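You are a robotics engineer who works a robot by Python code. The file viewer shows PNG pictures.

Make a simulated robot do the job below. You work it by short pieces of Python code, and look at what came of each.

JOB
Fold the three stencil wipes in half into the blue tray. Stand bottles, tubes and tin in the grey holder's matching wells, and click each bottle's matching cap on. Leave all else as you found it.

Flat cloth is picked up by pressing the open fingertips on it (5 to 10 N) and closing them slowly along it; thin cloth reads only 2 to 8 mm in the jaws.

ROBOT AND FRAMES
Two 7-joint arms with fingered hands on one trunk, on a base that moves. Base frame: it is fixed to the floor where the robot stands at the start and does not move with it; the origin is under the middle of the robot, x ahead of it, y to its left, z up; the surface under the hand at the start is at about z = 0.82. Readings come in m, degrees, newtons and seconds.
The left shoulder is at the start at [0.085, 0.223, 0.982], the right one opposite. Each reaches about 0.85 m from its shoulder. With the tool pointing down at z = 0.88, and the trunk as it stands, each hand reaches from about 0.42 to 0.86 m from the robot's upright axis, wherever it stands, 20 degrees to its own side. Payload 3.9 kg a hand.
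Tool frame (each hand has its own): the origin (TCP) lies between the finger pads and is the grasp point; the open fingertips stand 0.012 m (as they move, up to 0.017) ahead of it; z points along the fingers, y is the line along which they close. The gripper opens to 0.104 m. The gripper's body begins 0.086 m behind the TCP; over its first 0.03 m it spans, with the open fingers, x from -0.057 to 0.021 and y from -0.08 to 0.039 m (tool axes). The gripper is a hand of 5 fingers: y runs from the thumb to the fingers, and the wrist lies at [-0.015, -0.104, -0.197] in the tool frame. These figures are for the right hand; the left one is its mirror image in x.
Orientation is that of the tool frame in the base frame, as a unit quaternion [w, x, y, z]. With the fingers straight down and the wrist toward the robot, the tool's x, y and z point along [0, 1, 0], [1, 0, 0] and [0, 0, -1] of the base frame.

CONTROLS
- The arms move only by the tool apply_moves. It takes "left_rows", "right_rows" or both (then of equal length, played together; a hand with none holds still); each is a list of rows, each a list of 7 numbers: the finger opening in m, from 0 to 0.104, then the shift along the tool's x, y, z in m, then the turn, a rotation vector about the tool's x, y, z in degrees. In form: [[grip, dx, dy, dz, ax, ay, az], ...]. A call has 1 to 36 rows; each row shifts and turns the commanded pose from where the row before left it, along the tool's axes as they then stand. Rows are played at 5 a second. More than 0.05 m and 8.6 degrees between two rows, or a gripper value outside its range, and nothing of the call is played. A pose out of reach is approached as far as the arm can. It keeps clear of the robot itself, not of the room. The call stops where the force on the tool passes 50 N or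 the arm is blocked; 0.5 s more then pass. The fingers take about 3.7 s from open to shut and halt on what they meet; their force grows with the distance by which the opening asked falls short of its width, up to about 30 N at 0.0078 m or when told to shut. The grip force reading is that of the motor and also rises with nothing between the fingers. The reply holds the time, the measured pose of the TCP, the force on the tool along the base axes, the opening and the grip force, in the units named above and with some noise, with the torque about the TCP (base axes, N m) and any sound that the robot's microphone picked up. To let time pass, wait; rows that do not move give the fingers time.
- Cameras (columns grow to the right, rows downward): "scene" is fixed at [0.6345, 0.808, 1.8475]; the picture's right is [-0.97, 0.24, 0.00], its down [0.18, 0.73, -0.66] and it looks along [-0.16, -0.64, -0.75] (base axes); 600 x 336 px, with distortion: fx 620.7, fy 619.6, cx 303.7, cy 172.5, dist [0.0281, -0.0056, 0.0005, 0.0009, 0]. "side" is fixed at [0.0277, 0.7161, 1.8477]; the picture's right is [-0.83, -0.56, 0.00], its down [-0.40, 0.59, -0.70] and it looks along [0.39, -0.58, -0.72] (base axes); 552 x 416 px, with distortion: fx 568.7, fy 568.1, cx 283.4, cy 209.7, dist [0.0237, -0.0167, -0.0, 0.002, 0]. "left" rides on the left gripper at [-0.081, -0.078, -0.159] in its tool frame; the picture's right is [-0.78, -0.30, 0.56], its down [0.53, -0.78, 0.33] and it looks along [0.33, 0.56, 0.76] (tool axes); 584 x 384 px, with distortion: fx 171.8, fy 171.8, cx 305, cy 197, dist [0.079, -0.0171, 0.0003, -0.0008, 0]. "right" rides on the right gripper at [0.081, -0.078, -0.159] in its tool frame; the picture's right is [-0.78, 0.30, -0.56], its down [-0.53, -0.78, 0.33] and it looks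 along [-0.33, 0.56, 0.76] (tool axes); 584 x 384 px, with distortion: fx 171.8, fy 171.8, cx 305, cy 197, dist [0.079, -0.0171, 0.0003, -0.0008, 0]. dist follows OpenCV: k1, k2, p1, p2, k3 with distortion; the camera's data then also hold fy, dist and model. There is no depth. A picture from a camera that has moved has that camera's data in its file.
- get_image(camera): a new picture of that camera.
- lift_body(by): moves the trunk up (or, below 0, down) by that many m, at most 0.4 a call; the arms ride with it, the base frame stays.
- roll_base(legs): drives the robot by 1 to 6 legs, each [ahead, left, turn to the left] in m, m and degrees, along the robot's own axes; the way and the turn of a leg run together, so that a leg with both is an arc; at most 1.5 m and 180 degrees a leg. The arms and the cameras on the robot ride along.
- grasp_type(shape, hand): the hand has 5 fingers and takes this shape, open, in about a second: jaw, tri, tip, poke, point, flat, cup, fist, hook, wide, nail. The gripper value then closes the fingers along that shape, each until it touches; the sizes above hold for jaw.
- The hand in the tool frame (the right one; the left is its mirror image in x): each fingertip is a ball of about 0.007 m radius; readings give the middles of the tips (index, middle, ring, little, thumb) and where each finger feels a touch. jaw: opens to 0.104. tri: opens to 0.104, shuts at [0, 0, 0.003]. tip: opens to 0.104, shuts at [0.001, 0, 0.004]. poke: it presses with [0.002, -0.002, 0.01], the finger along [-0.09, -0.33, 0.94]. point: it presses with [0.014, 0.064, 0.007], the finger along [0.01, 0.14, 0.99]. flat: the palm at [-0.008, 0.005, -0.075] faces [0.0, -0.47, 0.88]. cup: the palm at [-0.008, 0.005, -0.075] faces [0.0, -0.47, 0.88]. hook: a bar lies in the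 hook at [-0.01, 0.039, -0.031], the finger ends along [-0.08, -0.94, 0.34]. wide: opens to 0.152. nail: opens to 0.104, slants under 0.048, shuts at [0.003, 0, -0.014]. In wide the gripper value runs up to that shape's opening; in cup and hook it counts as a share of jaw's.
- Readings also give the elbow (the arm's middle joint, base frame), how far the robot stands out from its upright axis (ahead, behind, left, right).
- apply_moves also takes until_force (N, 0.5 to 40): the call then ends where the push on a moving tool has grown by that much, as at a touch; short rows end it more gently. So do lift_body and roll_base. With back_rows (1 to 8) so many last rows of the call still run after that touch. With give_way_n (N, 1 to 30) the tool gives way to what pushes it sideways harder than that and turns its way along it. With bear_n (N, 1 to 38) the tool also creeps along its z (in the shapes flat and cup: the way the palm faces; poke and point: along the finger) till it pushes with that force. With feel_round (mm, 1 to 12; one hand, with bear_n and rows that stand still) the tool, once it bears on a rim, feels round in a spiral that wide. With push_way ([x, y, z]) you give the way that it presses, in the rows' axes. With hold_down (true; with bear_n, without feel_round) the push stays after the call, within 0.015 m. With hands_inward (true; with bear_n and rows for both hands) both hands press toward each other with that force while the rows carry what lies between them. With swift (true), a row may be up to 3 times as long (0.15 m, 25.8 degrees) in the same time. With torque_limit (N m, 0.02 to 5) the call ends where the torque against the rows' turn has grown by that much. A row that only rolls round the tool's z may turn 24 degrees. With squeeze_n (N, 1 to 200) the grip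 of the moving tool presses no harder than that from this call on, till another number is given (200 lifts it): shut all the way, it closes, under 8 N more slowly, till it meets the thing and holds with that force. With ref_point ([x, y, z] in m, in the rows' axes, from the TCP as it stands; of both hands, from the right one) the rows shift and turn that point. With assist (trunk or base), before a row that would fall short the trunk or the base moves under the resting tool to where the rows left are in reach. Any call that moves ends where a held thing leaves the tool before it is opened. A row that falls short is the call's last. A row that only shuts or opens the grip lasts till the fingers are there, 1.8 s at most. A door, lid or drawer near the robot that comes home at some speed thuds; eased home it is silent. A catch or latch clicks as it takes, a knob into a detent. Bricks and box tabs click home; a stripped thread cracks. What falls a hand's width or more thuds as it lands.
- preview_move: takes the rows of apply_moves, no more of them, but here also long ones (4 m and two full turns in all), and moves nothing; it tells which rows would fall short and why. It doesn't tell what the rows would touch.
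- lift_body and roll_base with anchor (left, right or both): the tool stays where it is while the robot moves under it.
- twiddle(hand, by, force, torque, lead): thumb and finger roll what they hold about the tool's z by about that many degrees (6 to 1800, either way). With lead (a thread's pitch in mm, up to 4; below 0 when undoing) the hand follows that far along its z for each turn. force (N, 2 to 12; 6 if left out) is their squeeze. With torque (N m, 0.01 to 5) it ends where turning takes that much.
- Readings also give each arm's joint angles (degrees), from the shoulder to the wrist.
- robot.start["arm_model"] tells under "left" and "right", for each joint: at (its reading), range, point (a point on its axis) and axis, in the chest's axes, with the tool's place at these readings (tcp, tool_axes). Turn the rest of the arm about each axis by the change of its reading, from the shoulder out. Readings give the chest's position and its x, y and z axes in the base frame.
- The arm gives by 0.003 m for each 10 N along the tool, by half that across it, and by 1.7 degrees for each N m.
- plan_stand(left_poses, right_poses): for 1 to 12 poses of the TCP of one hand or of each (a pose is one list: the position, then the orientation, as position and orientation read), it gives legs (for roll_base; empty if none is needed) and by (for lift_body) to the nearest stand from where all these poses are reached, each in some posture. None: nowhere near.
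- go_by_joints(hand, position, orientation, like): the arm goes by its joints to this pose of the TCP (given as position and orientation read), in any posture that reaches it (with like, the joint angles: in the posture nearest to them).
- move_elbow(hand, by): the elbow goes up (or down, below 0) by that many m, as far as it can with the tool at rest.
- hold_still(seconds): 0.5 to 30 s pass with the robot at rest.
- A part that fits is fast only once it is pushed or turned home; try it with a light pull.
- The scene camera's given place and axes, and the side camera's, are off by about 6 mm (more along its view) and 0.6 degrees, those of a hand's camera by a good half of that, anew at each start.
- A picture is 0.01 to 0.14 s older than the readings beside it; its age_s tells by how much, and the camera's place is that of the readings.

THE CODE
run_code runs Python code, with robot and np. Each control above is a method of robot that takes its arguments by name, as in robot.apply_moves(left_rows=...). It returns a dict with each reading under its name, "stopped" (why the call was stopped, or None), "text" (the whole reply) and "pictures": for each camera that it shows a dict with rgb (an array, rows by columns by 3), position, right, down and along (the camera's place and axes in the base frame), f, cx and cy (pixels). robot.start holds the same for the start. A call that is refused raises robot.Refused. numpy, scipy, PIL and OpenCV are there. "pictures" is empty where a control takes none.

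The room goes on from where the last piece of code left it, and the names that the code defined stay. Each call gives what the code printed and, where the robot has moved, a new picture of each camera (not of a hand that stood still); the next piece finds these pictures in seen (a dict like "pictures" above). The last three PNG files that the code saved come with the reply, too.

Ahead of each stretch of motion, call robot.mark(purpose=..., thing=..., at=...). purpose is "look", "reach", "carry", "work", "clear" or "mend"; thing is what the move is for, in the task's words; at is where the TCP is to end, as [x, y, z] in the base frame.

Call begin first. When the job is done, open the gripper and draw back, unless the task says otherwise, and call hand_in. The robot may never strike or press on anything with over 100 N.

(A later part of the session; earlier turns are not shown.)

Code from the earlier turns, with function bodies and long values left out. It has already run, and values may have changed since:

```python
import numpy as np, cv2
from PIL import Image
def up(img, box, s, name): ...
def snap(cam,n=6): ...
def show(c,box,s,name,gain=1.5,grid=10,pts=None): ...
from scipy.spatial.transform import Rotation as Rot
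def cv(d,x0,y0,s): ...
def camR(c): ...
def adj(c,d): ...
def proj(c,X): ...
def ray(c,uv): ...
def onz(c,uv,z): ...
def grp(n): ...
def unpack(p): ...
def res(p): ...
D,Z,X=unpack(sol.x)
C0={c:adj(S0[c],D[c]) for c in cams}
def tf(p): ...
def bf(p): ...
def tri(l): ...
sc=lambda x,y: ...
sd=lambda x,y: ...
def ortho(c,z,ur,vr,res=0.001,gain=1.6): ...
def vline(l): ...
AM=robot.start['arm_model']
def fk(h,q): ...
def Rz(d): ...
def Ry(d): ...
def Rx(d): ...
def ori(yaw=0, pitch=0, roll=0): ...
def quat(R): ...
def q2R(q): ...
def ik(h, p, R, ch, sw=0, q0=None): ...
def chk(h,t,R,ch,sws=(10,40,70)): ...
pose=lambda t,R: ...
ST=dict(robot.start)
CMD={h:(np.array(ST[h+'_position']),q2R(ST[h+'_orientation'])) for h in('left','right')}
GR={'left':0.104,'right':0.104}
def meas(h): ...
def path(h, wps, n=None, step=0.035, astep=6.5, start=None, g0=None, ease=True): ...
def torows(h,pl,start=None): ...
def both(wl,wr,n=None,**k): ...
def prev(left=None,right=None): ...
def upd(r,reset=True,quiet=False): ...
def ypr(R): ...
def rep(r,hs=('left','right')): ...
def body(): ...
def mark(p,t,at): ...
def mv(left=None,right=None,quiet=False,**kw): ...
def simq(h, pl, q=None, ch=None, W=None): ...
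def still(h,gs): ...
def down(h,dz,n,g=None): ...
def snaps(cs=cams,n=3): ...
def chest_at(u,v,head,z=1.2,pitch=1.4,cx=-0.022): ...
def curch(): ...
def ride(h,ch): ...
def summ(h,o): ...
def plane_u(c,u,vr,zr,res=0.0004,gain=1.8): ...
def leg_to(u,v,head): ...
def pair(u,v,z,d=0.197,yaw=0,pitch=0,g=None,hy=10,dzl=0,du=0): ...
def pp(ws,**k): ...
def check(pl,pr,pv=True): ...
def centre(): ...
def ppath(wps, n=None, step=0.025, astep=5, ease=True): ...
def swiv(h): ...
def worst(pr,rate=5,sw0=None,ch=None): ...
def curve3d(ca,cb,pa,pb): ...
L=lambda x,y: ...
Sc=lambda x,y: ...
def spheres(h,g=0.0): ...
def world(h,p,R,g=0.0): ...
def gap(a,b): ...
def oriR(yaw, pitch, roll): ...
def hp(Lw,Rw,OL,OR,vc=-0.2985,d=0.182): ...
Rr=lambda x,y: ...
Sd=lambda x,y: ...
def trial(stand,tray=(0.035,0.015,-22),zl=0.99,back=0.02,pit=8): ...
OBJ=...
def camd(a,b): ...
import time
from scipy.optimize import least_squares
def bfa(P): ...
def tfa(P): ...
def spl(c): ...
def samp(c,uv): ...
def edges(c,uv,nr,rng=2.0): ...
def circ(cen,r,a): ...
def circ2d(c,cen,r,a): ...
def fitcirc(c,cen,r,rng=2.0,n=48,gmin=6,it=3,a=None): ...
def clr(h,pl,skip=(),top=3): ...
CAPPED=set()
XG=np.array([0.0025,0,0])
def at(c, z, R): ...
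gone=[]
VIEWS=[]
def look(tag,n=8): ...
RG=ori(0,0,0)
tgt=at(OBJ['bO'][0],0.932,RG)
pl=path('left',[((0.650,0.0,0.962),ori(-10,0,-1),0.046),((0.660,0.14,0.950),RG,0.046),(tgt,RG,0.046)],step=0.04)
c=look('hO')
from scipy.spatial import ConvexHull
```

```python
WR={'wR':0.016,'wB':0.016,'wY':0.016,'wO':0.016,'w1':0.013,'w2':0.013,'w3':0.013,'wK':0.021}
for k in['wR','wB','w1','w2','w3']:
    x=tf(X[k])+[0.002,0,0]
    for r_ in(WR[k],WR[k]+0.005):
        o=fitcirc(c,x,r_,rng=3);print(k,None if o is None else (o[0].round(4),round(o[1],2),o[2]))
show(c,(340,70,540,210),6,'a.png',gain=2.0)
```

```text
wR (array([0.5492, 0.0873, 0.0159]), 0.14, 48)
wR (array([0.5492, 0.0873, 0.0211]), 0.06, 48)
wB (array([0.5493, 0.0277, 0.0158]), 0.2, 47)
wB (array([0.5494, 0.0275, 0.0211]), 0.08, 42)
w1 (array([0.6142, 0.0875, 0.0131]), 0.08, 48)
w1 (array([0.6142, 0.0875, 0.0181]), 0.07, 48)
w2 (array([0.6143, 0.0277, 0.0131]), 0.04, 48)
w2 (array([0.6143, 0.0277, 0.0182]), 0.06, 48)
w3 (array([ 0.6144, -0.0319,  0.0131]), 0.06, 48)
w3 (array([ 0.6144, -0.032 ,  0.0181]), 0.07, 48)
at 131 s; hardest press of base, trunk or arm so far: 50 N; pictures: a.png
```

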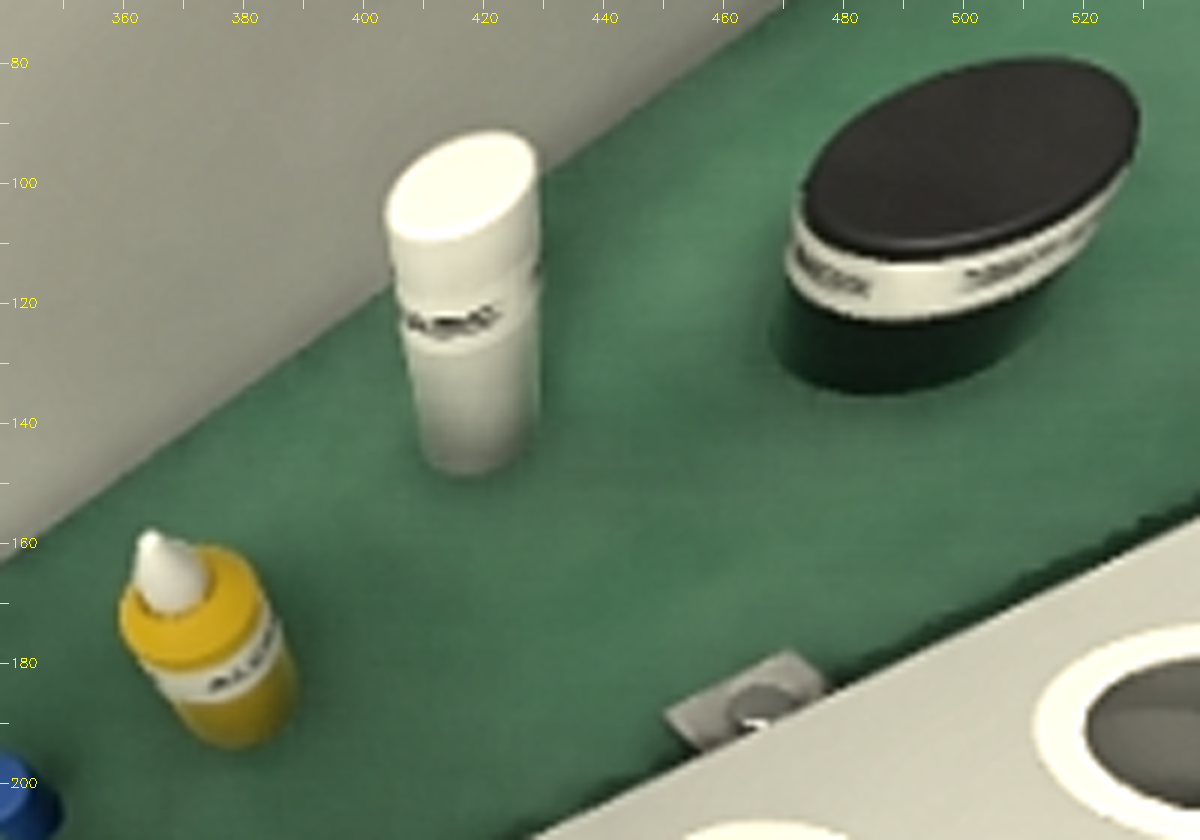

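```python
PP=[];RR=[]
for i in range(10):
    r=robot.get_image(camera='left');cc=r['pictures']['left'];PP.append(cc['position']);RR.append(camR(cc))
PP=np.array(PP);print(PP.std(0),np.degrees(Rot.from_matrix([RR[0].T@x for x in RR]).as_rotvec()).std(0),[k for k in r.keys()])
def rings3d(prof,cen,ax=(0,0),n=90):
    # prof: [(h,r)], cen: table xyz of the base centre, ax: tilt (du/dz,dv/dz)
    a=np.linspace(0,2*np.pi,n,endpoint=False);w=np.array([ax[0],ax[1],1.0]);w/=np.linalg.norm(w)
    e1=np.cross([0,1,0],w);e1/=np.linalg.norm(e1);e2=np.cross(w,e1)
    return bfa(np.concatenate([np.array(cen)+h*w+r_*(np.cos(a)[:,None]*e1+np.sin(a)[:,None]*e2) for h,r_ in prof]))
def hull(c,prof,cen,ax=(0,0)):
    uv=proj(c,rings3d(prof,cen,ax));H=ConvexHull(uv);return uv[H.vertices],H.equations
def outline(c,parts,cen,ax=(0,0),step=1.0):
    hs=[hull(c,p,cen,ax) for p in parts];P=[];N=[];I=[]
    for i,(v,eq) in enumerate(hs):
        v2=np.vstack([v,v[:1]]);s=np.r_[0,np.cumsum(np.linalg.norm(np.diff(v2,axis=0),axis=1))];t=np.arange(0,s[-1],step)
        p=np.stack([np.interp(t,s,v2[:,0]),np.interp(t,s,v2[:,1])],1)
        nr=eq[(p@eq[:,:2].T+eq[:,2]).argmax(1),:2];keep=np.ones(len(p),bool)
        for j,(v_,e_) in enumerate(hs):
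            if j>i: keep&=(p@e_[:,:2].T+e_[:,2]).max(1)>0.7   # later parts hide earlier ones
        if i>0: keep&=~((p@hs[0][1][:,:2].T+hs[0][1][:,2]).max(1)<0)|True
        P.append(p[keep]);N.append(nr[keep]);I+= [i]*keep.sum()
    return np.vstack(P),np.vstack(N),np.array(I)
def sdist(c,parts,cen,ax,e,I):
    out=np.zeros(len(e))
    for i,p in enumerate(parts):
        m=I==i
        if m.any(): eq=hull(c,p,cen,ax)[1];out[m]=(e[m]@eq[:,:2].T+eq[:,2]).max(1)
    return out
def fitobj(cs,model,x0,sig,mask=None,rng=(2.5,1.5,1.2),gmin=5,fs=0.25):
    # model(x)->(parts,cen,ax); sig: prior widths
    x=np.array(x0,float);x0=x.copy();sig=np.array(sig,float)
    for rg in rng:
        E=[]
        for k,c in enumerate(cs):
            p,nr,I=outline(c,*model(x));e,g=edges(c,p,nr,rg);m=g>gmin
            if mask is not None: m&=mask(k,c,p)
            E.append((e[m],I[m]))
        f=lambda y:np.concatenate([sdist(c,*model(y),e,I) for c,(e,I) in zip(cs,E)]+[0.5*(y-x0)/sig])
        s=least_squares(f,x,loss='cauchy',f_scale=fs,x_scale=sig,diff_step=None,jac=lambda y:np.stack([(f(y+np.eye(len(y))[i]*sig[i]*0.02)-f(y-np.eye(len(y))[i]*sig[i]*0.02))/(sig[i]*0.04) for i in range(len(y))],1),max_nfev=25);x=s.x
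    return x,float(np.median(abs(s.fun[:-len(x)]))),E
def crop(c,pts,s=10,m=10,gain=2.0,extra=None):
    x0,y0=np.maximum(np.floor(pts.min(0)).astype(int)-m,0);x1,y1=np.ceil(pts.max(0)).astype(int)+m
    im=cv2.resize(np.clip(c['f32'][y0:y1,x0:x1]*gain,0,255).astype(np.uint8),None,fx=s,fy=s,interpolation=cv2.INTER_CUBIC)
    for q,col in((pts,(255,0,255)),(extra,(0,255,255))):
        if q is None: continue
        for p in q: cv2.circle(im,(int((p[0]-x0+0.5)*s),int((p[1]-y0+0.5)*s)),1,col,-1)
    return im
def mosaic(ims,name):
    H=max(i.shape[0] for i in ims);Image.fromarray(np.hstack([np.pad(i,((0,H-i.shape[0]),(0,4),(0,0))) for i in ims])).save(name)
SS=snaps(['scene','side'],8)
def mb(x): return [[(0,x[2]),(x[3],x[2]),(x[4],0.007)],[(x[4],x[5]),(x[6],x[5]),(x[7],0.0018)]],(x[0],x[1],0.82),(0,0)
ims=[]
for k in['bY','bO']:
    x,e,E=fitobj([c],mb,[OBJ[k][0][0]+0.0015,OBJ[k][0][1],0.014,0.056,0.064,0.0065,0.072,0.086],[.003,.003,.001,.003,.003,.001,.003,.002]);print(k,x.round(4),e)
    ims.append(crop(c,outline(c,*mb(x))[0]))
mc=lambda x:([[(0,x[2]),(x[3],x[2])]],(x[0],x[1],0.82),(0,0))
for k in['T3','tin','cB']:
    x,e,E=fitobj([c],mc,[OBJ[k][0][0]+0.0015,OBJ[k][0][1],OBJ[k][1],OBJ[k][2]-0.82],[.003,.003,.001,.003]);print(k,x.round(4),e)
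    ims.append(crop(c,outline(c,*mc(x))[0],s=7))
mosaic(ims[:2],'a.png');mosaic(ims[2:],'b.png')
```

```text
[0. 0. 0.] [0. 0. 0.] ['stopped', 'text', 'taken', 'pictures']
bY [0.7177 0.0727 0.0151 0.0535 0.0624 0.0067 0.0705 0.0827] 0.09930957154142561
bO [0.6663 0.1713 0.0151 0.0533 0.0615 0.0069 0.0706 0.0818] 0.11960873158321306
T3 [ 0.7465 -0.0084  0.012   0.0817] 0.13388054445997
tin [ 0.7151 -0.0739  0.0198  0.0433] 0.09604073154628168
cB [0.7185 0.1378 0.0098 0.026 ] 0.08360347202096818
at 131 s; hardest press of base, trunk or arm so far: 50 N; pictures: a.png, b.png
```

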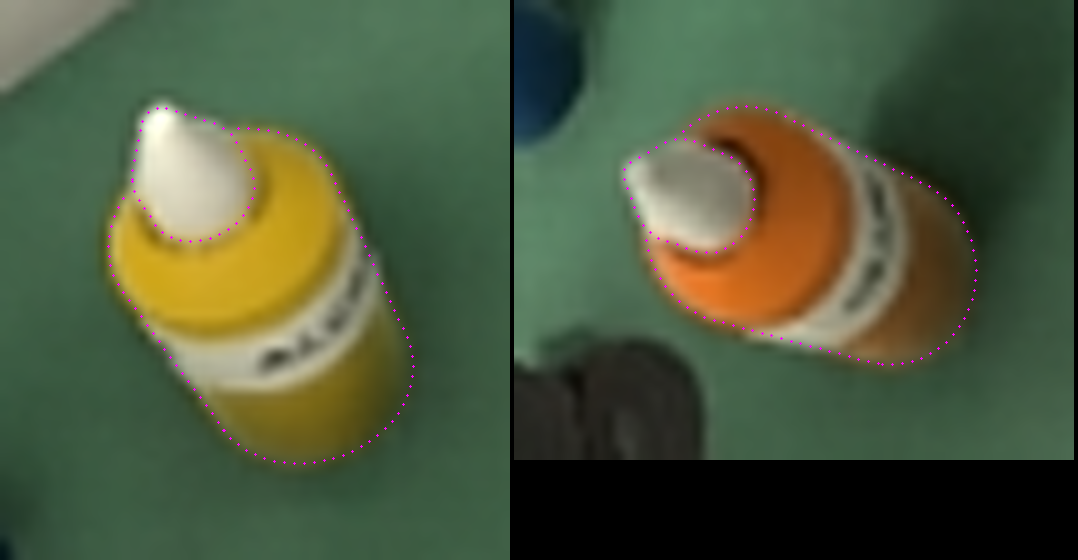

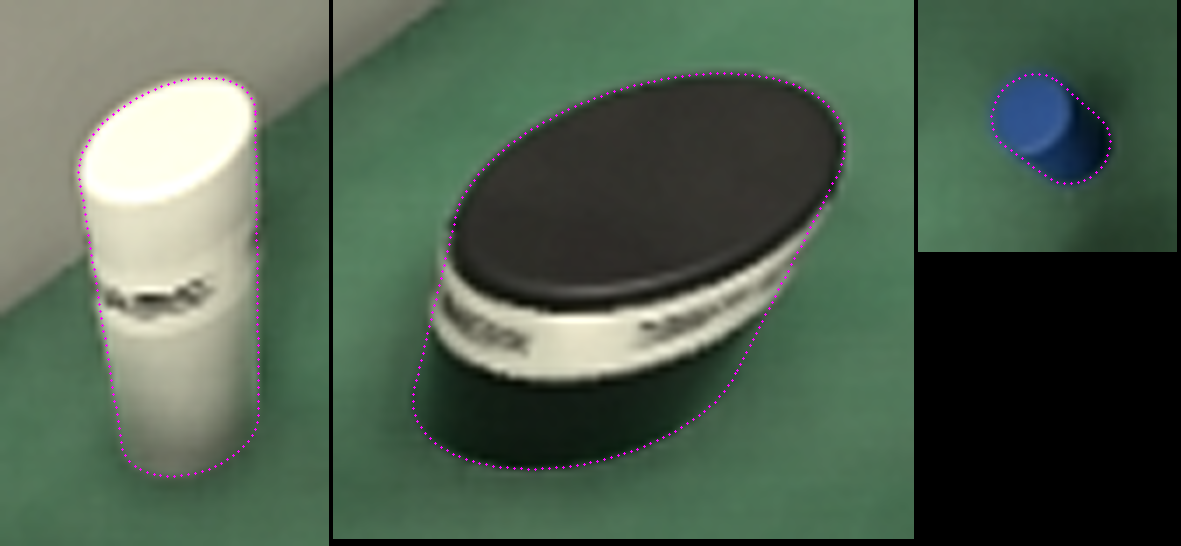

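```python
PAR={};SIG={}
def addp(k,v,s): PAR[k]=np.array(v,float);SIG[k]=np.array(s,float)*np.ones(len(PAR[k]));PRI[k]=PAR[k].copy()
PRI={}
d2r=np.pi/180
addp('dL',[0]*6,[.003,.003,.006,.4*d2r,.4*d2r,.4*d2r]);PAR['dL']=D['left'].copy()
addp('dscene',[0]*6,[.004,.004,.008,.5*d2r,.5*d2r,.5*d2r]);addp('dside',[0]*6,[.004,.004,.008,.5*d2r,.5*d2r,.5*d2r])
addp('zt',[0.8205],[0.001]);addp('hold',[0.5815,-0.002,0.0,0.8477],[.005,.005,.01,.003]);addp('grid',[0.065,0.060],[0.00005,0.00005])
addp('sb',[0.015,0.055,0.063,0.0068,0.072,0.085],[.0003,.003,.003,.001,.003,.003]);addp('sT',[0.012,0.083],[.0003,.003]);addp('st',[0.02,0.044],[.0003,.003]);addp('sc',[0.01,0.026],[.0005,.003])
for k in OBJ: addp(k,np.array(OBJ[k][0])+[0.0015,0],0.005)
WI={'wR':(-.5,1.5),'wB':(-.5,.5),'wY':(-.5,-.5),'wO':(-.5,-1.5),'w1':(.5,1.5),'w2':(.5,.5),'w3':(.5,-.5),'wK':(.5,-1.5)}
def well(k,P=None):
    P=P or PAR;h=P['hold'];a,b=np.array(WI[k])*P['grid'];return np.array([h[0]+a*np.cos(h[2])-b*np.sin(h[2]),h[1]+a*np.sin(h[2])+b*np.cos(h[2]),h[3]])
def shape(k,P=None):
    P=P or PAR
    if k[0]=='b': s=P['sb'];return [[(0,s[0]-.0005),(.0008,s[0]),(s[1],s[0]),(s[2],0.008)],[(s[2],s[3]),(s[4],s[3]),(s[5],0.0018)]]
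    s=P[{'T':'sT','t':'st','c':'sc'}[k[0]]];return [[(0,s[0]-.0005),(.0008,s[0]),(s[1]-.0008,s[0]),(s[1],s[0]-.0005)]]
def vcam(v,P=None):
    P=P or PAR
    if v['cam']!='left': return adj(v['raw'],P['d'+v['cam']])
    c=adj(v['raw'],P['dL']);e=P['e'+v['tag']];Re=Rot.from_rotvec(e[3:]).as_matrix()
    c['position']=v['p']+e[:3]+Re@(c['position']-v['p'])
    for n_ in('right','down','along'): c[n_]=Re@c[n_]
    return c
def handmask(v,c,uv,infl=0.004):
    if v['cam']!='left': return np.ones(len(uv),bool)
    A,ra=world('left',v['p'],v['R'],v.get('g',0.044));A=A[:-3];ra=ra[:-3];d=ray(c,uv);w=A-c['position']
    dist=np.linalg.norm(w[None]-(d@w.T)[...,None]*d[:,None],axis=2)-ra[None]
    return dist.min(1)>infl
def ringpts(k,P): 
    a=np.linspace(0,2*np.pi,40,endpoint=False);w=well(k,P);return np.vstack([circ(w,WR[k]+0.005,a),circ(w,WR[k],a)])
def objpts(k,ip,P): return rings3d(shape(k,P)[ip],(P[k][0],P[k][1],P['zt'][0]),n=60)
def measure(v,rng):
    spl(v['raw']);c=vcam(v);obs=[]
    hs={k:[hull(c,p,(PAR[k][0],PAR[k][1],PAR['zt'][0])) for p in shape(k)] for k in v['obj']+v.get('occ',[])}
    dep={k:np.linalg.norm(bf([*PAR[k],0.85])-c['position']) for k in hs}
    ins=lambda p,eq:(p@eq[:,:2].T+eq[:,2]).max(1)
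    for k in v['rings']:
        Xp=ringpts(k,PAR);uv=proj(c,Xp);nr=np.vstack([circ2d(c,well(k),r_,np.linspace(0,2*np.pi,40,endpoint=False))[1] for r_ in(WR[k]+.005,WR[k])])
        e,g=edges(c,uv,nr,rng);m=(g>5)&handmask(v,c,uv)
        if k=='wK' or v['cam']!='left': m[40:]&=k[1] in'123'
        if k[1] in'123' and v['cam']!='left': m[:40]=False
        for j in hs:
            for h_ in hs[j]: m&=ins(uv,h_[1])>2
        i=np.nonzero(m)[0];obs.append((k,-1,i,i,np.zeros(len(i)),e[m],nr[m]))
    for k in v['obj']:
        for ip in range(len(hs[k])):
            Xp=objpts(k,ip,PAR);uv=proj(c,Xp);H=ConvexHull(uv);vi=H.vertices;vj=np.roll(vi,-1);L=np.linalg.norm(uv[vj]-uv[vi],axis=1);s=np.r_[0,np.cumsum(L)]
            t=np.arange(0,s[-1],max(1.0,s[-1]/70));seg=np.searchsorted(s,t,side='right')-1;tt=(t-s[seg])/L[seg];i,j=vi[seg],vj[seg]
            p=proj(c,Xp[i]*(1-tt[:,None])+Xp[j]*tt[:,None]);tg=uv[j]-uv[i];nr=np.stack([tg[:,1],-tg[:,0]],1);nr/=np.linalg.norm(nr,axis=1,keepdims=True)
            e,g=edges(c,p,nr,rng);m=(g>5)&handmask(v,c,p)
            if ip==0 and len(hs[k])>1: m&=ins(p,hs[k][1][1])>1.5
            for o in hs:
                if o!=k:
                    for h_ in hs[o]: m&=(ins(p,h_[1])>2) if dep[o]<dep[k] else (abs(ins(p,h_[1]))>2)
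            obs.append((k,ip,i[m],j[m],tt[m],e[m],nr[m]))
    v['obs']=[o for o in obs if len(o[2])>3]
def vres(v,P):
    c=vcam(v,P);out=[]
    for k,ip,i,j,t,e,nr in v['obs']:
        Xp=ringpts(k,P) if ip<0 else objpts(k,ip,P)
        out.append(((proj(c,Xp[i]*(1-t[:,None])+Xp[j]*t[:,None])-e)*nr).sum(1))
    return np.concatenate(out)
def bundle(vs,free,rngs=(2.5,1.5,1.2,1.2),spx=0.45,quiet=False):
    idx=[(k,i) for k in free for i in range(len(PAR[k]))]
    for rg in rngs:
        for v in vs: measure(v,rg)
        for it in range(2):
            A=np.zeros((len(idx),len(idx)));b=np.zeros(len(idx))
            for v in vs:
                r0=vres(v,PAR);J=np.zeros((len(r0),len(idx)));names={o[0] for o in v['obs']}
                for n_,(k,i) in enumerate(idx):
                    if (k in OBJ and k not in names) or (k[0]=='e' and k!='e'+v['tag']) or (k[0]=='d' and k!=('dL' if v['cam']=='left' else 'd'+v['cam'])): continue
                    P=dict(PAR);P[k]=PAR[k].copy();h=SIG[k][i]*0.01;P[k][i]+=h;J[:,n_]=(vres(v,P)-r0)/h
                w=1/(1+(r0/(0.25*rg/1.2))**2)/spx**2;A+=J.T@(J*w[:,None]);b+=J.T@(w*r0)
            for n_,(k,i) in enumerate(idx): A[n_,n_]+=1/SIG[k][i]**2;b[n_]+=(PAR[k][i]-PRI[k][i])/SIG[k][i]**2
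            dx=-np.linalg.solve(A,b)
            for n_,(k,i) in enumerate(idx): PAR[k][i]+=dx[n_]
    sd=np.sqrt(np.diag(np.linalg.inv(A)))
    if not quiet:
        for k in free: print(k,PAR[k].round(4),'+-',(1000*sd[[n_ for n_,x in enumerate(idx) if x[0]==k]]).round(2))
    print({v['tag']:(round(float(np.median(abs(vres(v,PAR)))),3),len(vres(v,PAR))) for v in vs})
def reg(v,rings,obj,occ=(),g=0.044):
    v.update(cam='left',rings=list(rings),obj=list(obj),occ=list(occ),g=g)
    if 'e'+v['tag'] not in PAR: addp('e'+v['tag'],[0]*6,[.0005]*3+[.12*d2r]*3)
    return v
reg(VIEWS[0],['wK','wO','w3','w2'],['cB','bY']);reg(VIEWS[1],['wR','wB','w1','w2','w3'],['bO','bY','cB','T3','tin'])
FIX=[dict(tag=k,cam=k,raw=C0[k],rings=list(WI),obj=list(OBJ)) for k in('scene','side')]
t0=time.time()
bundle(VIEWS+FIX,list(PAR),rngs=(3,2,1.5,1.2,1.2));print(time.time()-t0)
```

```text
dL [ 0.0004  0.0016 -0.0059  0.0074  0.0026 -0.0061] +- [1.21 1.1  1.11 2.23 2.08 2.14]
dscene [ 0.0005 -0.0008 -0.0024  0.0001 -0.0013 -0.0032] +- [2.13 1.7  1.75 1.13 1.63 1.73]
dside [ 0.0013 -0.0022 -0.0011 -0.0011 -0.0012 -0.0039] +- [2.26 1.97 1.68 1.31 1.74 1.67]
zt [0.8204] +- [0.9]
hold [ 0.5817 -0.0027  0.0035  0.847 ] +- [1.07 1.11 1.97 0.92]
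grid [0.065  0.0599] +- [0.04 0.04]
sb [0.0147 0.0548 0.0632 0.0067 0.0706 0.0831] +- [0.06 0.41 0.34 0.11 0.61 0.37]
sT [0.0119 0.083 ] +- [0.06 0.3 ]
st [0.0197 0.0444] +- [0.11 0.35]
sc [0.01   0.0254] +- [0.1  0.39]
bR [0.6915 0.3296] +- [1.08 1.23]
bB [0.7321 0.2228] +- [1.05 1.26]
bO [0.6648 0.1701] +- [1.02 1.19]
bY [0.7164 0.0728] +- [1.05 1.24]
T1 [0.5136 0.3207] +- [1.05 1.08]
T2 [0.5185 0.1879] +- [1.01 1.1 ]
T3 [ 0.7452 -0.0079] +- [1.11 1.29]
tin [ 0.7145 -0.0734] +- [1.14 1.27]
cB [0.7182 0.1379] +- [1.05 1.25]
cO [0.703  0.2775] +- [1.07 1.25]
cR [0.6634 0.2415] +- [1.05 1.21]
cY [0.4143 0.1002] +- [1.04 1.07]
etray [-0.0002  0.0002 -0.0002 -0.0001 -0.0007 -0.0001] +- [0.46 0.42 0.44 1.79 1.82 1.54]
ehO [ 0.0002 -0.0001  0.0002 -0.001   0.0001  0.    ] +- [0.45 0.42 0.43 1.72 1.82 1.54]
{'tray': (0.105, 289), 'hO': (0.15, 753), 'scene': (0.111, 1000), 'side': (0.144, 810)}
4.383098363876343
at 131 s; hardest press of base, trunk or arm so far: 50 N; pictures: none, as the robot has not moved
```

```python
def sync():
    for k in OBJ:
        if k not in PLACED: OBJ[k]=(tuple(PAR[k]),{'b':0.015,'T':0.012,'t':0.02,'c':0.01}[k[0]],OBJ[k][2])
PLACED=set();sync()
D['left']=PAR['dL']
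tgt=at(PAR['bO'],0.868,RG)
pl=path('left',[(tgt+[0,0,0.04],RG,0.046),(tgt,RG,0.046)],n=5);print(clr('left',pl,skip=['bO']))
r=mv(pl)
c=look('gO');v=reg(VIEWS[-1],['wR','wB','w1','w2','w3'],['bO','bY','cB','T3','tin'])
bundle(VIEWS+FIX,list(PAR),quiet=True);print(PAR['dL'].round(4),PAR['bO'].round(4),PAR['hold'].round(4),PAR['zt'])
c=vcam(v);p,R=meas('left');tips=np.array(ST['left_fingertips']);print(tips)
a=np.linspace(0,2*np.pi,30);ex=[]
for t in tips[[0,1,4]]:
    q=p+R@t;d=q-c['position'];d/=np.linalg.norm(d);e1=np.cross(d,[0,0,1]);e1/=np.linalg.norm(e1);e2=np.cross(d,e1);ex.append(proj(c,q+0.007*(np.cos(a)[:,None]*e1+np.sin(a)[:,None]*e2)))
Image.fromarray(crop(c,outline(c,shape('bO'),(*PAR['bO'],PAR['zt'][0]))[0],s=10,m=25,gain=2.6,extra=np.vstack(ex))).save('a.png')
```

```text
{'bB': 0.0114, 'cB': 0.0216, 'cR': 0.042}
t 131.9 stopped: None
  l [0.6644 0.1674 0.8675] ypr [-0.2  0.2  0. ] w 0.044 gf 0.0 F [-0.2  0.2 -0.3] elb [0.404 0.422 1.17 ] q [  82   61 -103   99   43  -57   79]
   > left joints allow a turn about the tool's z of: [40.0, -140.0]
   > hardest press of base, trunk or arm so far: 50 N
   > stops so far: 1
{'tray': (0.099, 289), 'hO': (0.141, 756), 'gO': (0.169, 636), 'scene': (0.109, 998), 'side': (0.152, 809)}
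[ 0.0003  0.0018 -0.006   0.0074  0.0036 -0.0064] [0.6645 0.17  ] [ 0.5814 -0.0027  0.0035  0.847 ] [0.8204]
[[-0.0063  0.0298  0.0042]
 [ 0.0113  0.0307  0.0038]
 [ 0.0273  0.0298  0.0002]
 [ 0.0428  0.0334 -0.0114]
 [ 0.0003 -0.0317  0.0035]]
at 132 s; hardest press of base, trunk or arm so far: 50 N; pictures: scene, left, side, a.png
```

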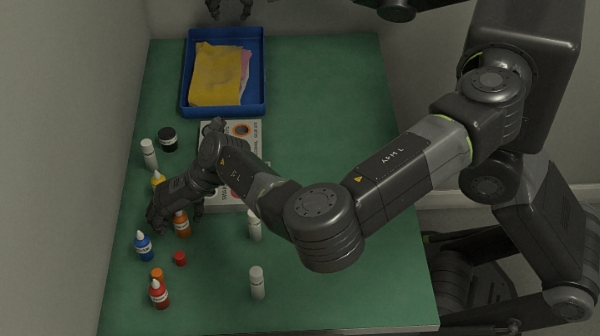

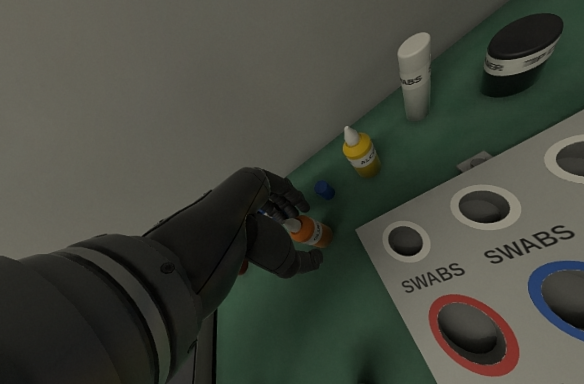

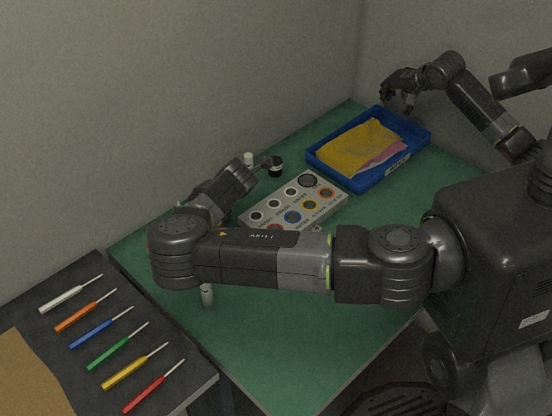

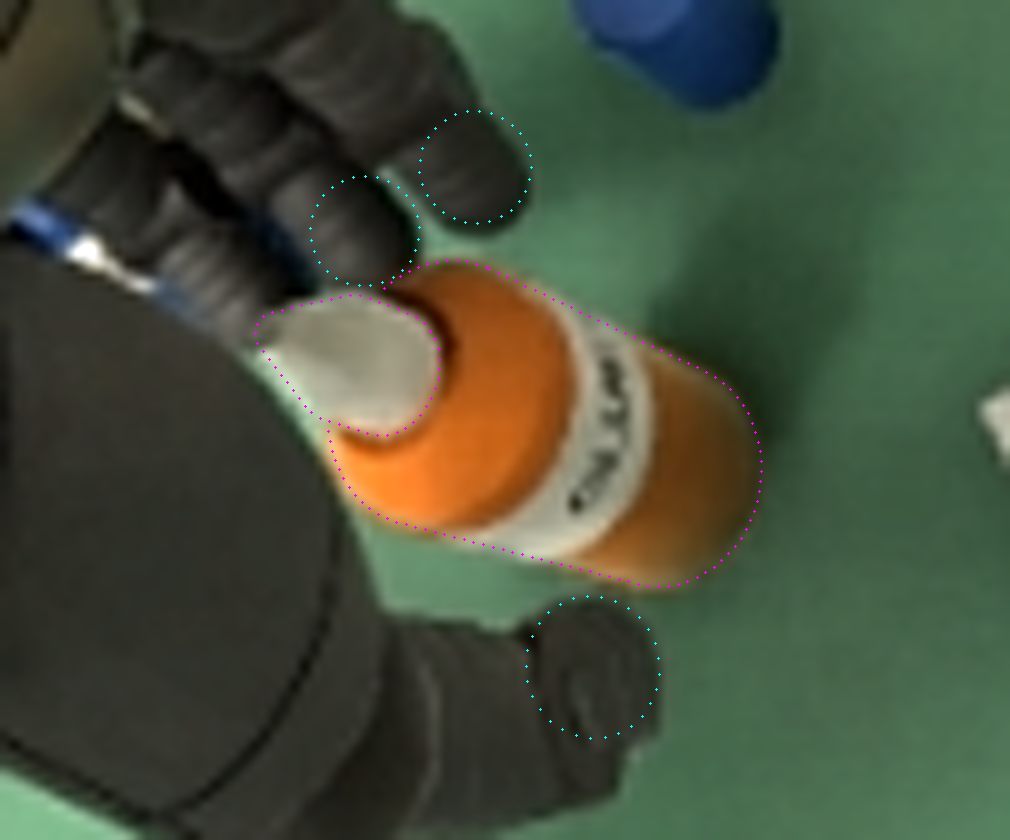

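```python
r=mv(still('left',[0.018]),squeeze_n=12)
print(ST['left_fingertips'])
def nowcam(n=8):
    raw=snap('left',n);return adj(raw,PAR['dL'])
def heldfit(c,k,cen0,name='a.png',sig=(.002,.002,.002,.04,.04),g=0.028,others=()):
    p,R=meas('left');v=dict(cam='left',p=p,R=R,g=g)
    md=lambda x:(shape(k),x[:3],x[3:5])
    def mk(i,c,uv):
        m=handmask(v,c,uv,0.001)
        return m
    x,e,E=fitobj([c],md,[*cen0,0,0],sig,mask=mk,rng=(3,2,1.2))
    Image.fromarray(crop(c,outline(c,*md(x))[0],s=10,m=25,gain=2.6,extra=E[0][0])).save(name)
    print('  base centre',x[:3].round(4),'tilt deg',np.degrees(x[3:]).round(1),'res',round(e,2),len(E[0][0]),' in tool',(R.T@(bf(x[:3])-p)).round(4))
    return x
c=nowcam();x=heldfit(c,'bO',(*PAR['bO'],PAR['zt'][0]),sig=(.002,.002,.0003,.04,.04))
```

```text
t 133.3 stopped: None
  l [0.6643 0.1675 0.8676] ypr [-0.   0.2  0. ] w 0.0255 gf 11.7 F [-0.2  0.2 -0.3] elb [0.404 0.422 1.17 ] q [  82   61 -103   99   43  -57   79]
   > left_mean force: [0.02, 0.24, -0.21]
   > left_touch: [[-0.0043, 0.0148, 0.0044], [0.0094, 0.0162, 0.0029], -, -, [0.0013, -0.0136, 0.002]]
   > right_mean force: [-0.91, 0.34, -0.49]
   > left joints allow a turn about the tool's z of: [40.0, -140.0]
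   > hardest press of base, trunk or arm so far: 50 N
   > stops so far: 1
[[-0.0067, 0.0182, 0.0039], [0.0113, 0.0198, 0.0038], [0.027, 0.0152, -0.0002], [0.0426, 0.0167, -0.0122], [-0.0001, -0.0186, 0.002]]
  base centre [0.6641 0.1699 0.8205] tilt deg [0.9 2. ] res 0.18 90  in tool [ 0.0024 -0.0004  0.0471]
at 133 s; hardest press of base, trunk or arm so far: 50 N; pictures: scene, left, side, a.png
```

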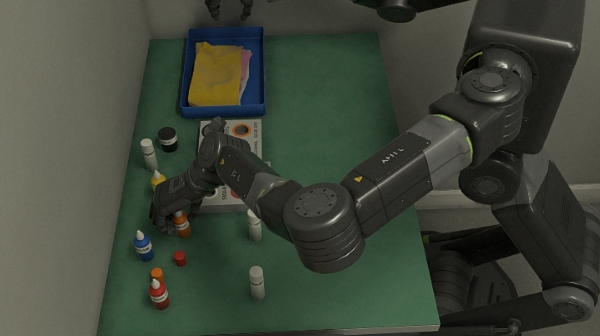

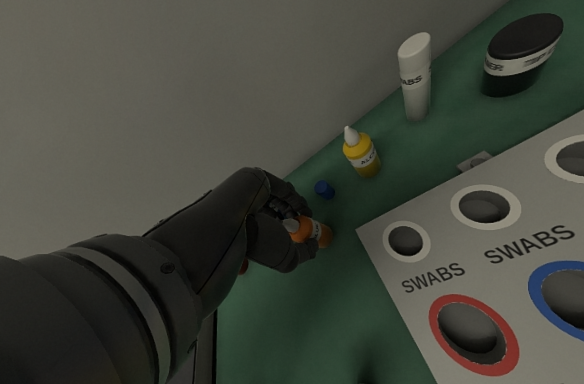

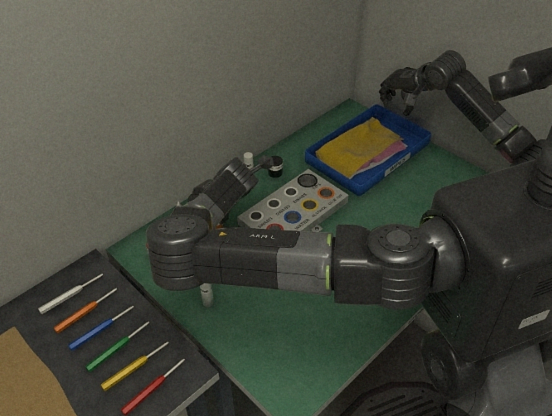

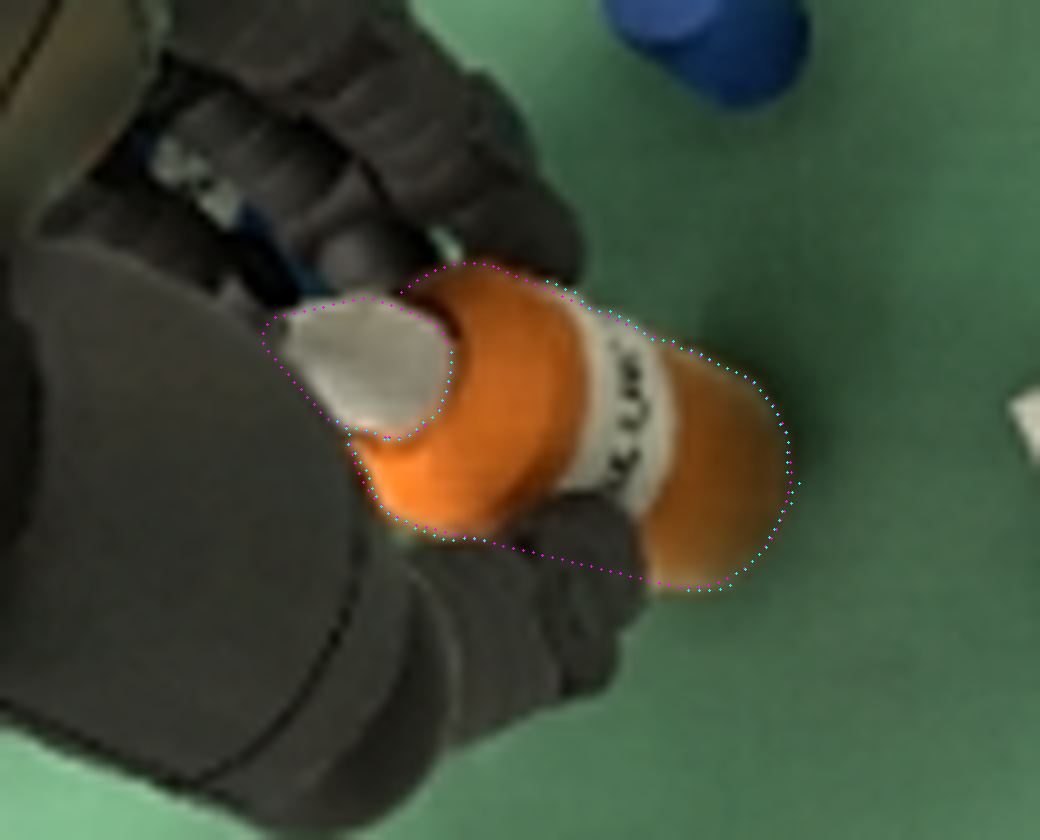

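```python
def tcp_for(pt,off,R): return np.array(pt)-tfa(R@off)
OFF=np.array([0.0024,-0.0004,0.0471])
w=well('wO');tgt=tcp_for(w+[0,0,0.006],OFF,RG);p0=tf(CMD['left'][0])
pl=path('left',[(p0+[-0.002,-0.003,0.035],RG,None),(p0*0.75+tgt*0.25+[0,0,0.052],RG,None),(tgt+[0.008,0.02,0.018],RG,None),(tgt,RG,None)],step=0.04)
check(pl,None);print(clr('left',pl,skip=['bO']),min(gap(a,CMD['right']) for a in pl));print(np.array([tf(x[0]) for x in pl]).round(3))
mark('carry','orange bottle',tgt-[0,0,0.03])
r=mv(pl)
c=look('wO');show(c,(250,170,450,330),6,'b.png',gain=2.0)
```

```text
left err 0.000 margin [ 82  46  45  38 116  29  69] elbow v 0.216..0.426 z>1.16 end [ 84  23 -99  97  45 -86 103] [0.47 0.22 1.16]
PREVIEW every row is in reach
left fingertips at the last pose, as now bent (base frame): [[0.538, -0.211, 0.896], [0.542, -0.194, 0.897], [0.54, -0.177, 0.9], [0.545, -0.162, 0.912], [0.503, -0.197, 0.898]]
{'bB': 0.0279, 'cB': 0.0474, 'cR': 0.0518} 0.04123385950123017
[[ 0.664  0.166  0.893]
 [ 0.66   0.16   0.91 ]
 [ 0.648  0.129  0.924]
 [ 0.631  0.09   0.928]
 [ 0.613  0.049  0.927]
 [ 0.594  0.007  0.926]
 [ 0.577 -0.03   0.923]
 [ 0.565 -0.059  0.92 ]
 [ 0.556 -0.079  0.916]
 [ 0.55  -0.095  0.9  ]]
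t 136.6 stopped: None
  l [ 0.5501 -0.0957  0.8995] ypr [-0.2  0.2  0. ] w 0.0252 gf 12.1 F [-0.2  0.2 -0.2] elb [0.465 0.217 1.156] q [ 83  23 -99  98  44 -86 103]
   > left_touch: [[-0.0037, 0.0151, 0.0042], [0.009, 0.0149, 0.0028], -, -, [0.0015, -0.0126, 0.0014]]
   > left joints allow a turn about the tool's z of: [190.0, -110.0]
   > hardest press of base, trunk or arm so far: 50 N
   > stops so far: 1
at 137 s; hardest press of base, trunk or arm so far: 50 N; pictures: scene, left, side, b.png
```

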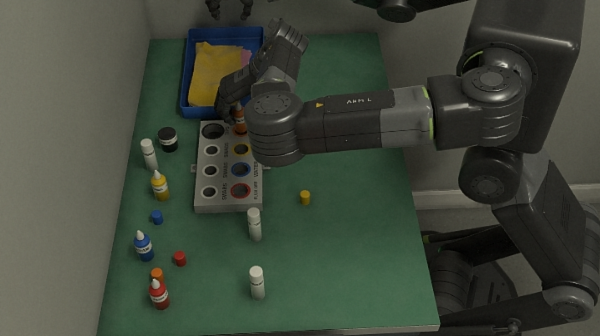

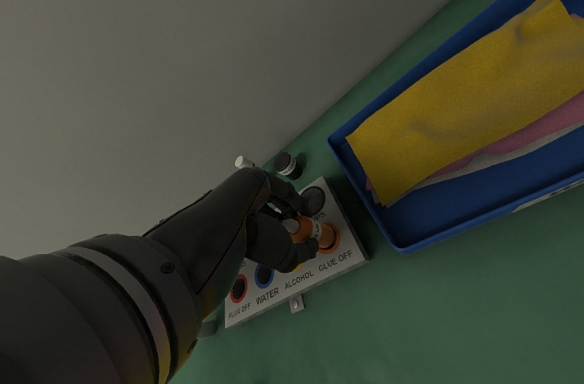

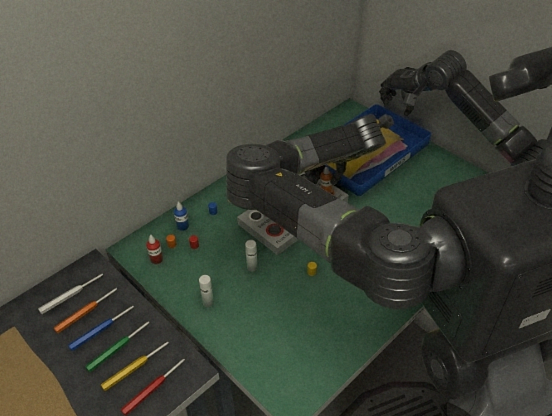

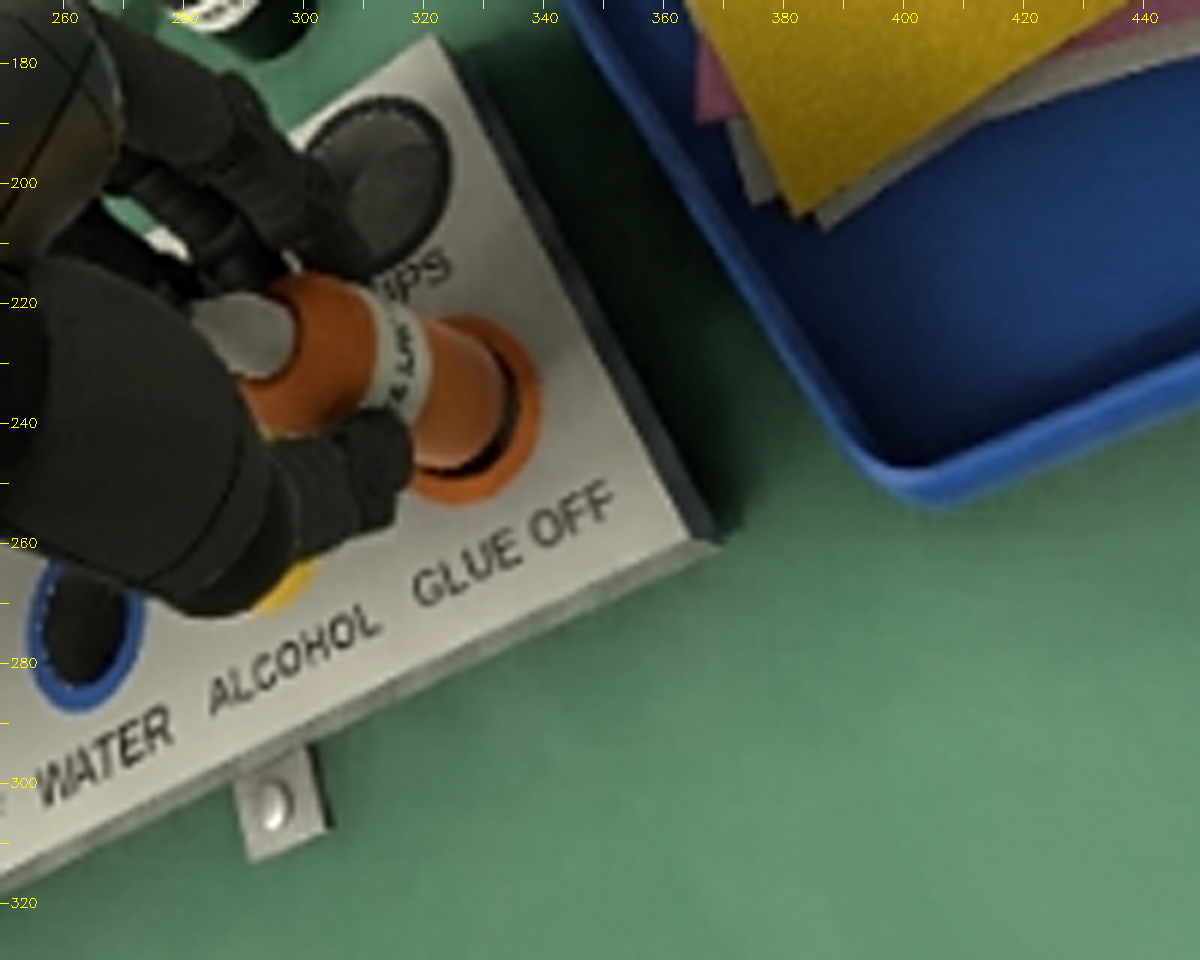

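```python
_hm=handmask
def handmask(v,c,uv,infl=0.004):
    m=_hm(v,c,uv,infl)
    if v.get('held') is not None:
        k,cen=v['held']
        for p in shape(k): eq=hull(c,p,cen)[1];m&=(uv@eq[:,:2].T+eq[:,2]).max(1)>2.0
    return m
def ringfit(c,k,v,outer=True):
    a=np.linspace(0,2*np.pi,72,endpoint=False);w=well(k);r_=WR[k]+(0.005 if outer else 0);x=w[:2].copy()
    for rg in(2.5,1.2,1.2):
        uv,nr=circ2d(c,(*x,w[2]),r_,a);e,g=edges(c,uv,nr,rg);m=(g>5)&handmask(v,c,uv,0.002)
        f=lambda y:((proj(c,circ((y[0],y[1],w[2]),r_+y[2],a[m]))-e[m])*nr[m]).sum(1)
        s=least_squares(lambda y:np.r_[f(y),(y[2]-0.0001)/0.0001*0.5],[*x,0.0001],loss='soft_l1',f_scale=0.2,x_scale=1e-3);x=s.x[:2]
    return np.r_[x,w[2]],round(float(np.median(abs(s.fun))),2),int(m.sum()),e[m]
def aim(k,wk,off,g=0.028,tag=None,rings=(),obj=(),occ=()):
    v=VIEWS[-1];p,R=v['p'],v['R'];cen=tf(p+R@off);v['held']=(k,cen)
    reg(v,rings,obj,occ,g=g)
    bundle(VIEWS+FIX,list(PAR),rngs=(2,1.2),quiet=True);print(' dL',PAR['dL'].round(4),'hold',PAR['hold'].round(4),'zt',PAR['zt'].round(4),'e',PAR['e'+v['tag']].round(4))
    c=adj(v['raw'],PAR['dL'])
    wv,e,n,ee=ringfit(c,wk,v);print(' ring seen',wv.round(4),e,n,'model',well(wk).round(4))
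    x=heldfit(c,k,cen,sig=(.002,.002,.0003,.03,.03),g=g)
    print(' ring - base',(wv[:2]-x[:2]).round(4),'height',round(x[2]-wv[2],4))
    return wv,x
wv,x=aim('bO','wO',OFF,rings=['wO','wB','wR','wK'],obj=['tin'])
```

```text
{'tray': (0.1, 290), 'hO': (0.145, 754), 'gO': (0.171, 635), 'wO': (0.115, 113), 'scene': (0.109, 1000), 'side': (0.149, 810)}
 dL [ 0.0002  0.0016 -0.0061  0.0078  0.0033 -0.0065] hold [ 0.5816 -0.0029  0.0034  0.847 ] zt [0.8204] e [ 0.0004  0.0003  0.0003  0.0002 -0.0004  0.0002]
 ring seen [ 0.5489 -0.0933  0.847 ] 0.09 40 model [ 0.5494 -0.0928  0.847 ]
  base centre [ 0.5493 -0.0946  0.8524] tilt deg [1.4 3.3] res 0.13 86  in tool [ 0.0011 -0.0009  0.0471]
 ring - base [-0.0004  0.0012] height 0.0054
at 137 s; hardest press of base, trunk or arm so far: 50 N; pictures: a.png
```

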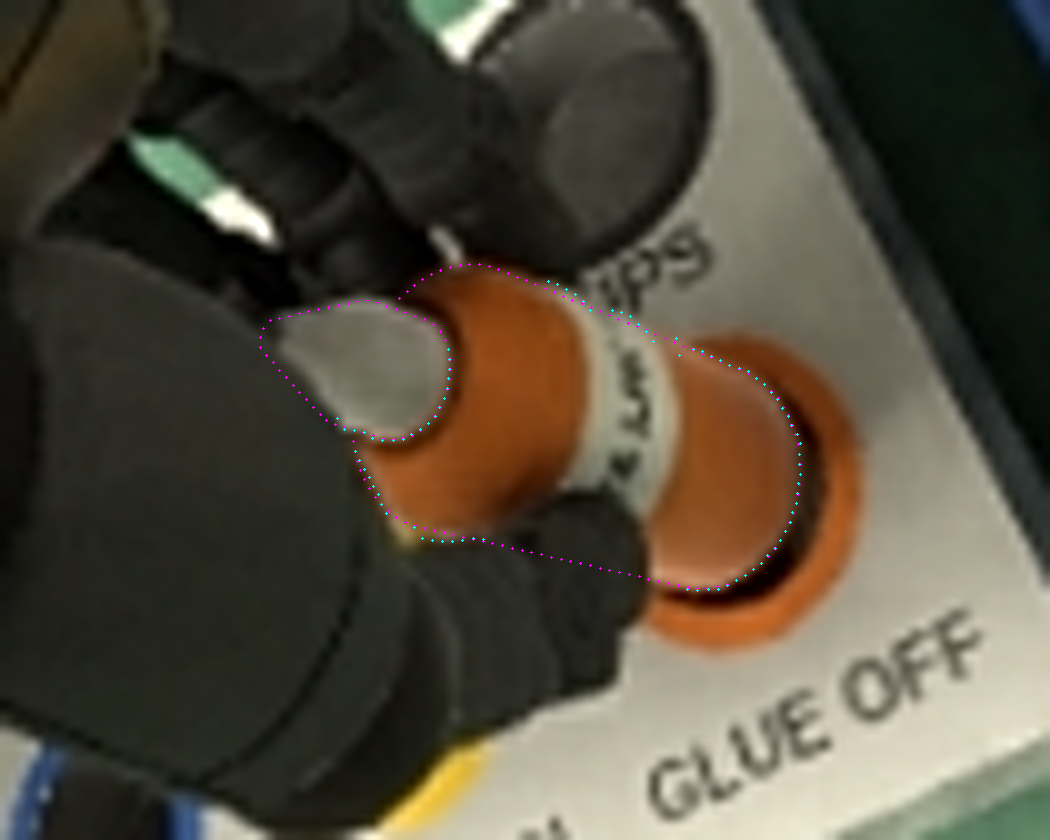

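```python
def fixcams(n=8): return {k:adj(adj(snap(k,n),D[k]),PAR['d'+k]) for k in('scene','side')}
F=fixcams()
mosaic([crop(F[k],outline(F[k],shape('bO'),x[:3],x[3:])[0],s=16,m=8,gain=2.6,extra=outline(F[k],shape('bO'),x[:3],(0,0))[0]) for k in F],'b.png')
```

```text
at 137 s; hardest press of base, trunk or arm so far: 50 N; pictures: b.png
```

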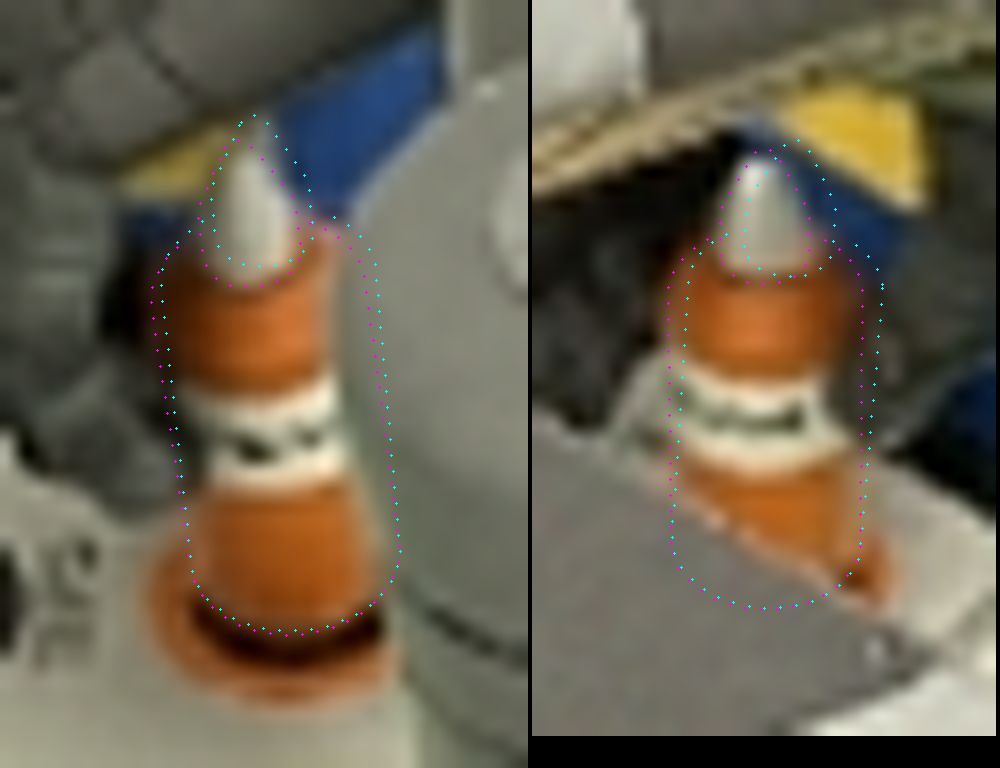

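```python
def plumb(x,target,h='left'):
    # commanded pose that stands the held thing (foot x[:3], lean x[3:5], measured) upright with its foot at target
    p,R=meas(h);ax=bfa([x[3],x[4],1]);ax/=np.linalg.norm(ax);rv=np.cross(ax,[0,0,1]);Q=Rot.from_rotvec(rv).as_matrix()
    p2=bf(target)+Q@(p-bf(x[:3]));pc,Rc=CMD[h]
    return pc+(p2-p),Q@Rc
def insert_rows(x,wv,steps,up=0.003):
    P_,R_=plumb(x,wv+[0,0,up]);pl=path('left',[(tf(P_),R_,None)],n=2)
    return pl,[(P_-np.array([0,0,z]),R_,GR['left']) for z in np.cumsum(steps)]
def foot(x,p0,R0_):
    p,R=meas('left');return tf(p+R@R0_.T@(bf(x[:3])-p0))
p0,R0_=meas('left')
a_,b_=insert_rows(x,wv,[.003]*3+[.005]*3+[.002]*4)
mark('carry','orange bottle',tf(b_[-1][0]))
r=mv(a_+b_,until_force=5)
print('foot',foot(x,p0,R0_).round(4),ST['left_moment'])
c=look('iO');x2=heldfit(c,'bO',foot(x,p0,R0_),sig=(.002,.002,.001,.03,.03))
```

```text
t 139.5 stopped: stopped in row 12 (left hand): the force on the tool changed by as much as was asked; the commanded pose now lies on the row's line, as far along as the tool got
  l [ 0.5483 -0.0975  0.8719] ypr [-0.1  1.3  3.4] w 0.0241 gf 12.2 F [0.2 0.  1.1] elb [0.462 0.199 1.146] q [  82   20 -102   94   42  -87  103]
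   > left_touch: [[-0.0028, 0.0138, 0.0032], [0.0084, 0.0147, 0.0028], -, -, [0.0013, -0.0137, 0.0033]]
   > left joints allow a turn about the tool's z of: [180.0, -110.0]
   > hardest press of base, trunk or arm so far: 50 N
   > stops so far: 1
   > stopped in row 12 (left hand): the force on the tool changed by as much as was asked; the commanded pose now lies on the row's line, as far along as the tool got
foot [ 0.5485 -0.0936  0.825 ] [-0.07, 0.03, -0.01]
  base centre [ 0.5499 -0.0935  0.8225] tilt deg [-0.5  1.5] res 0.28 62  in tool [0.0011 0.0005 0.0496]
at 140 s; hardest press of base, trunk or arm so far: 50 N; pictures: scene, left, side, a.png
```

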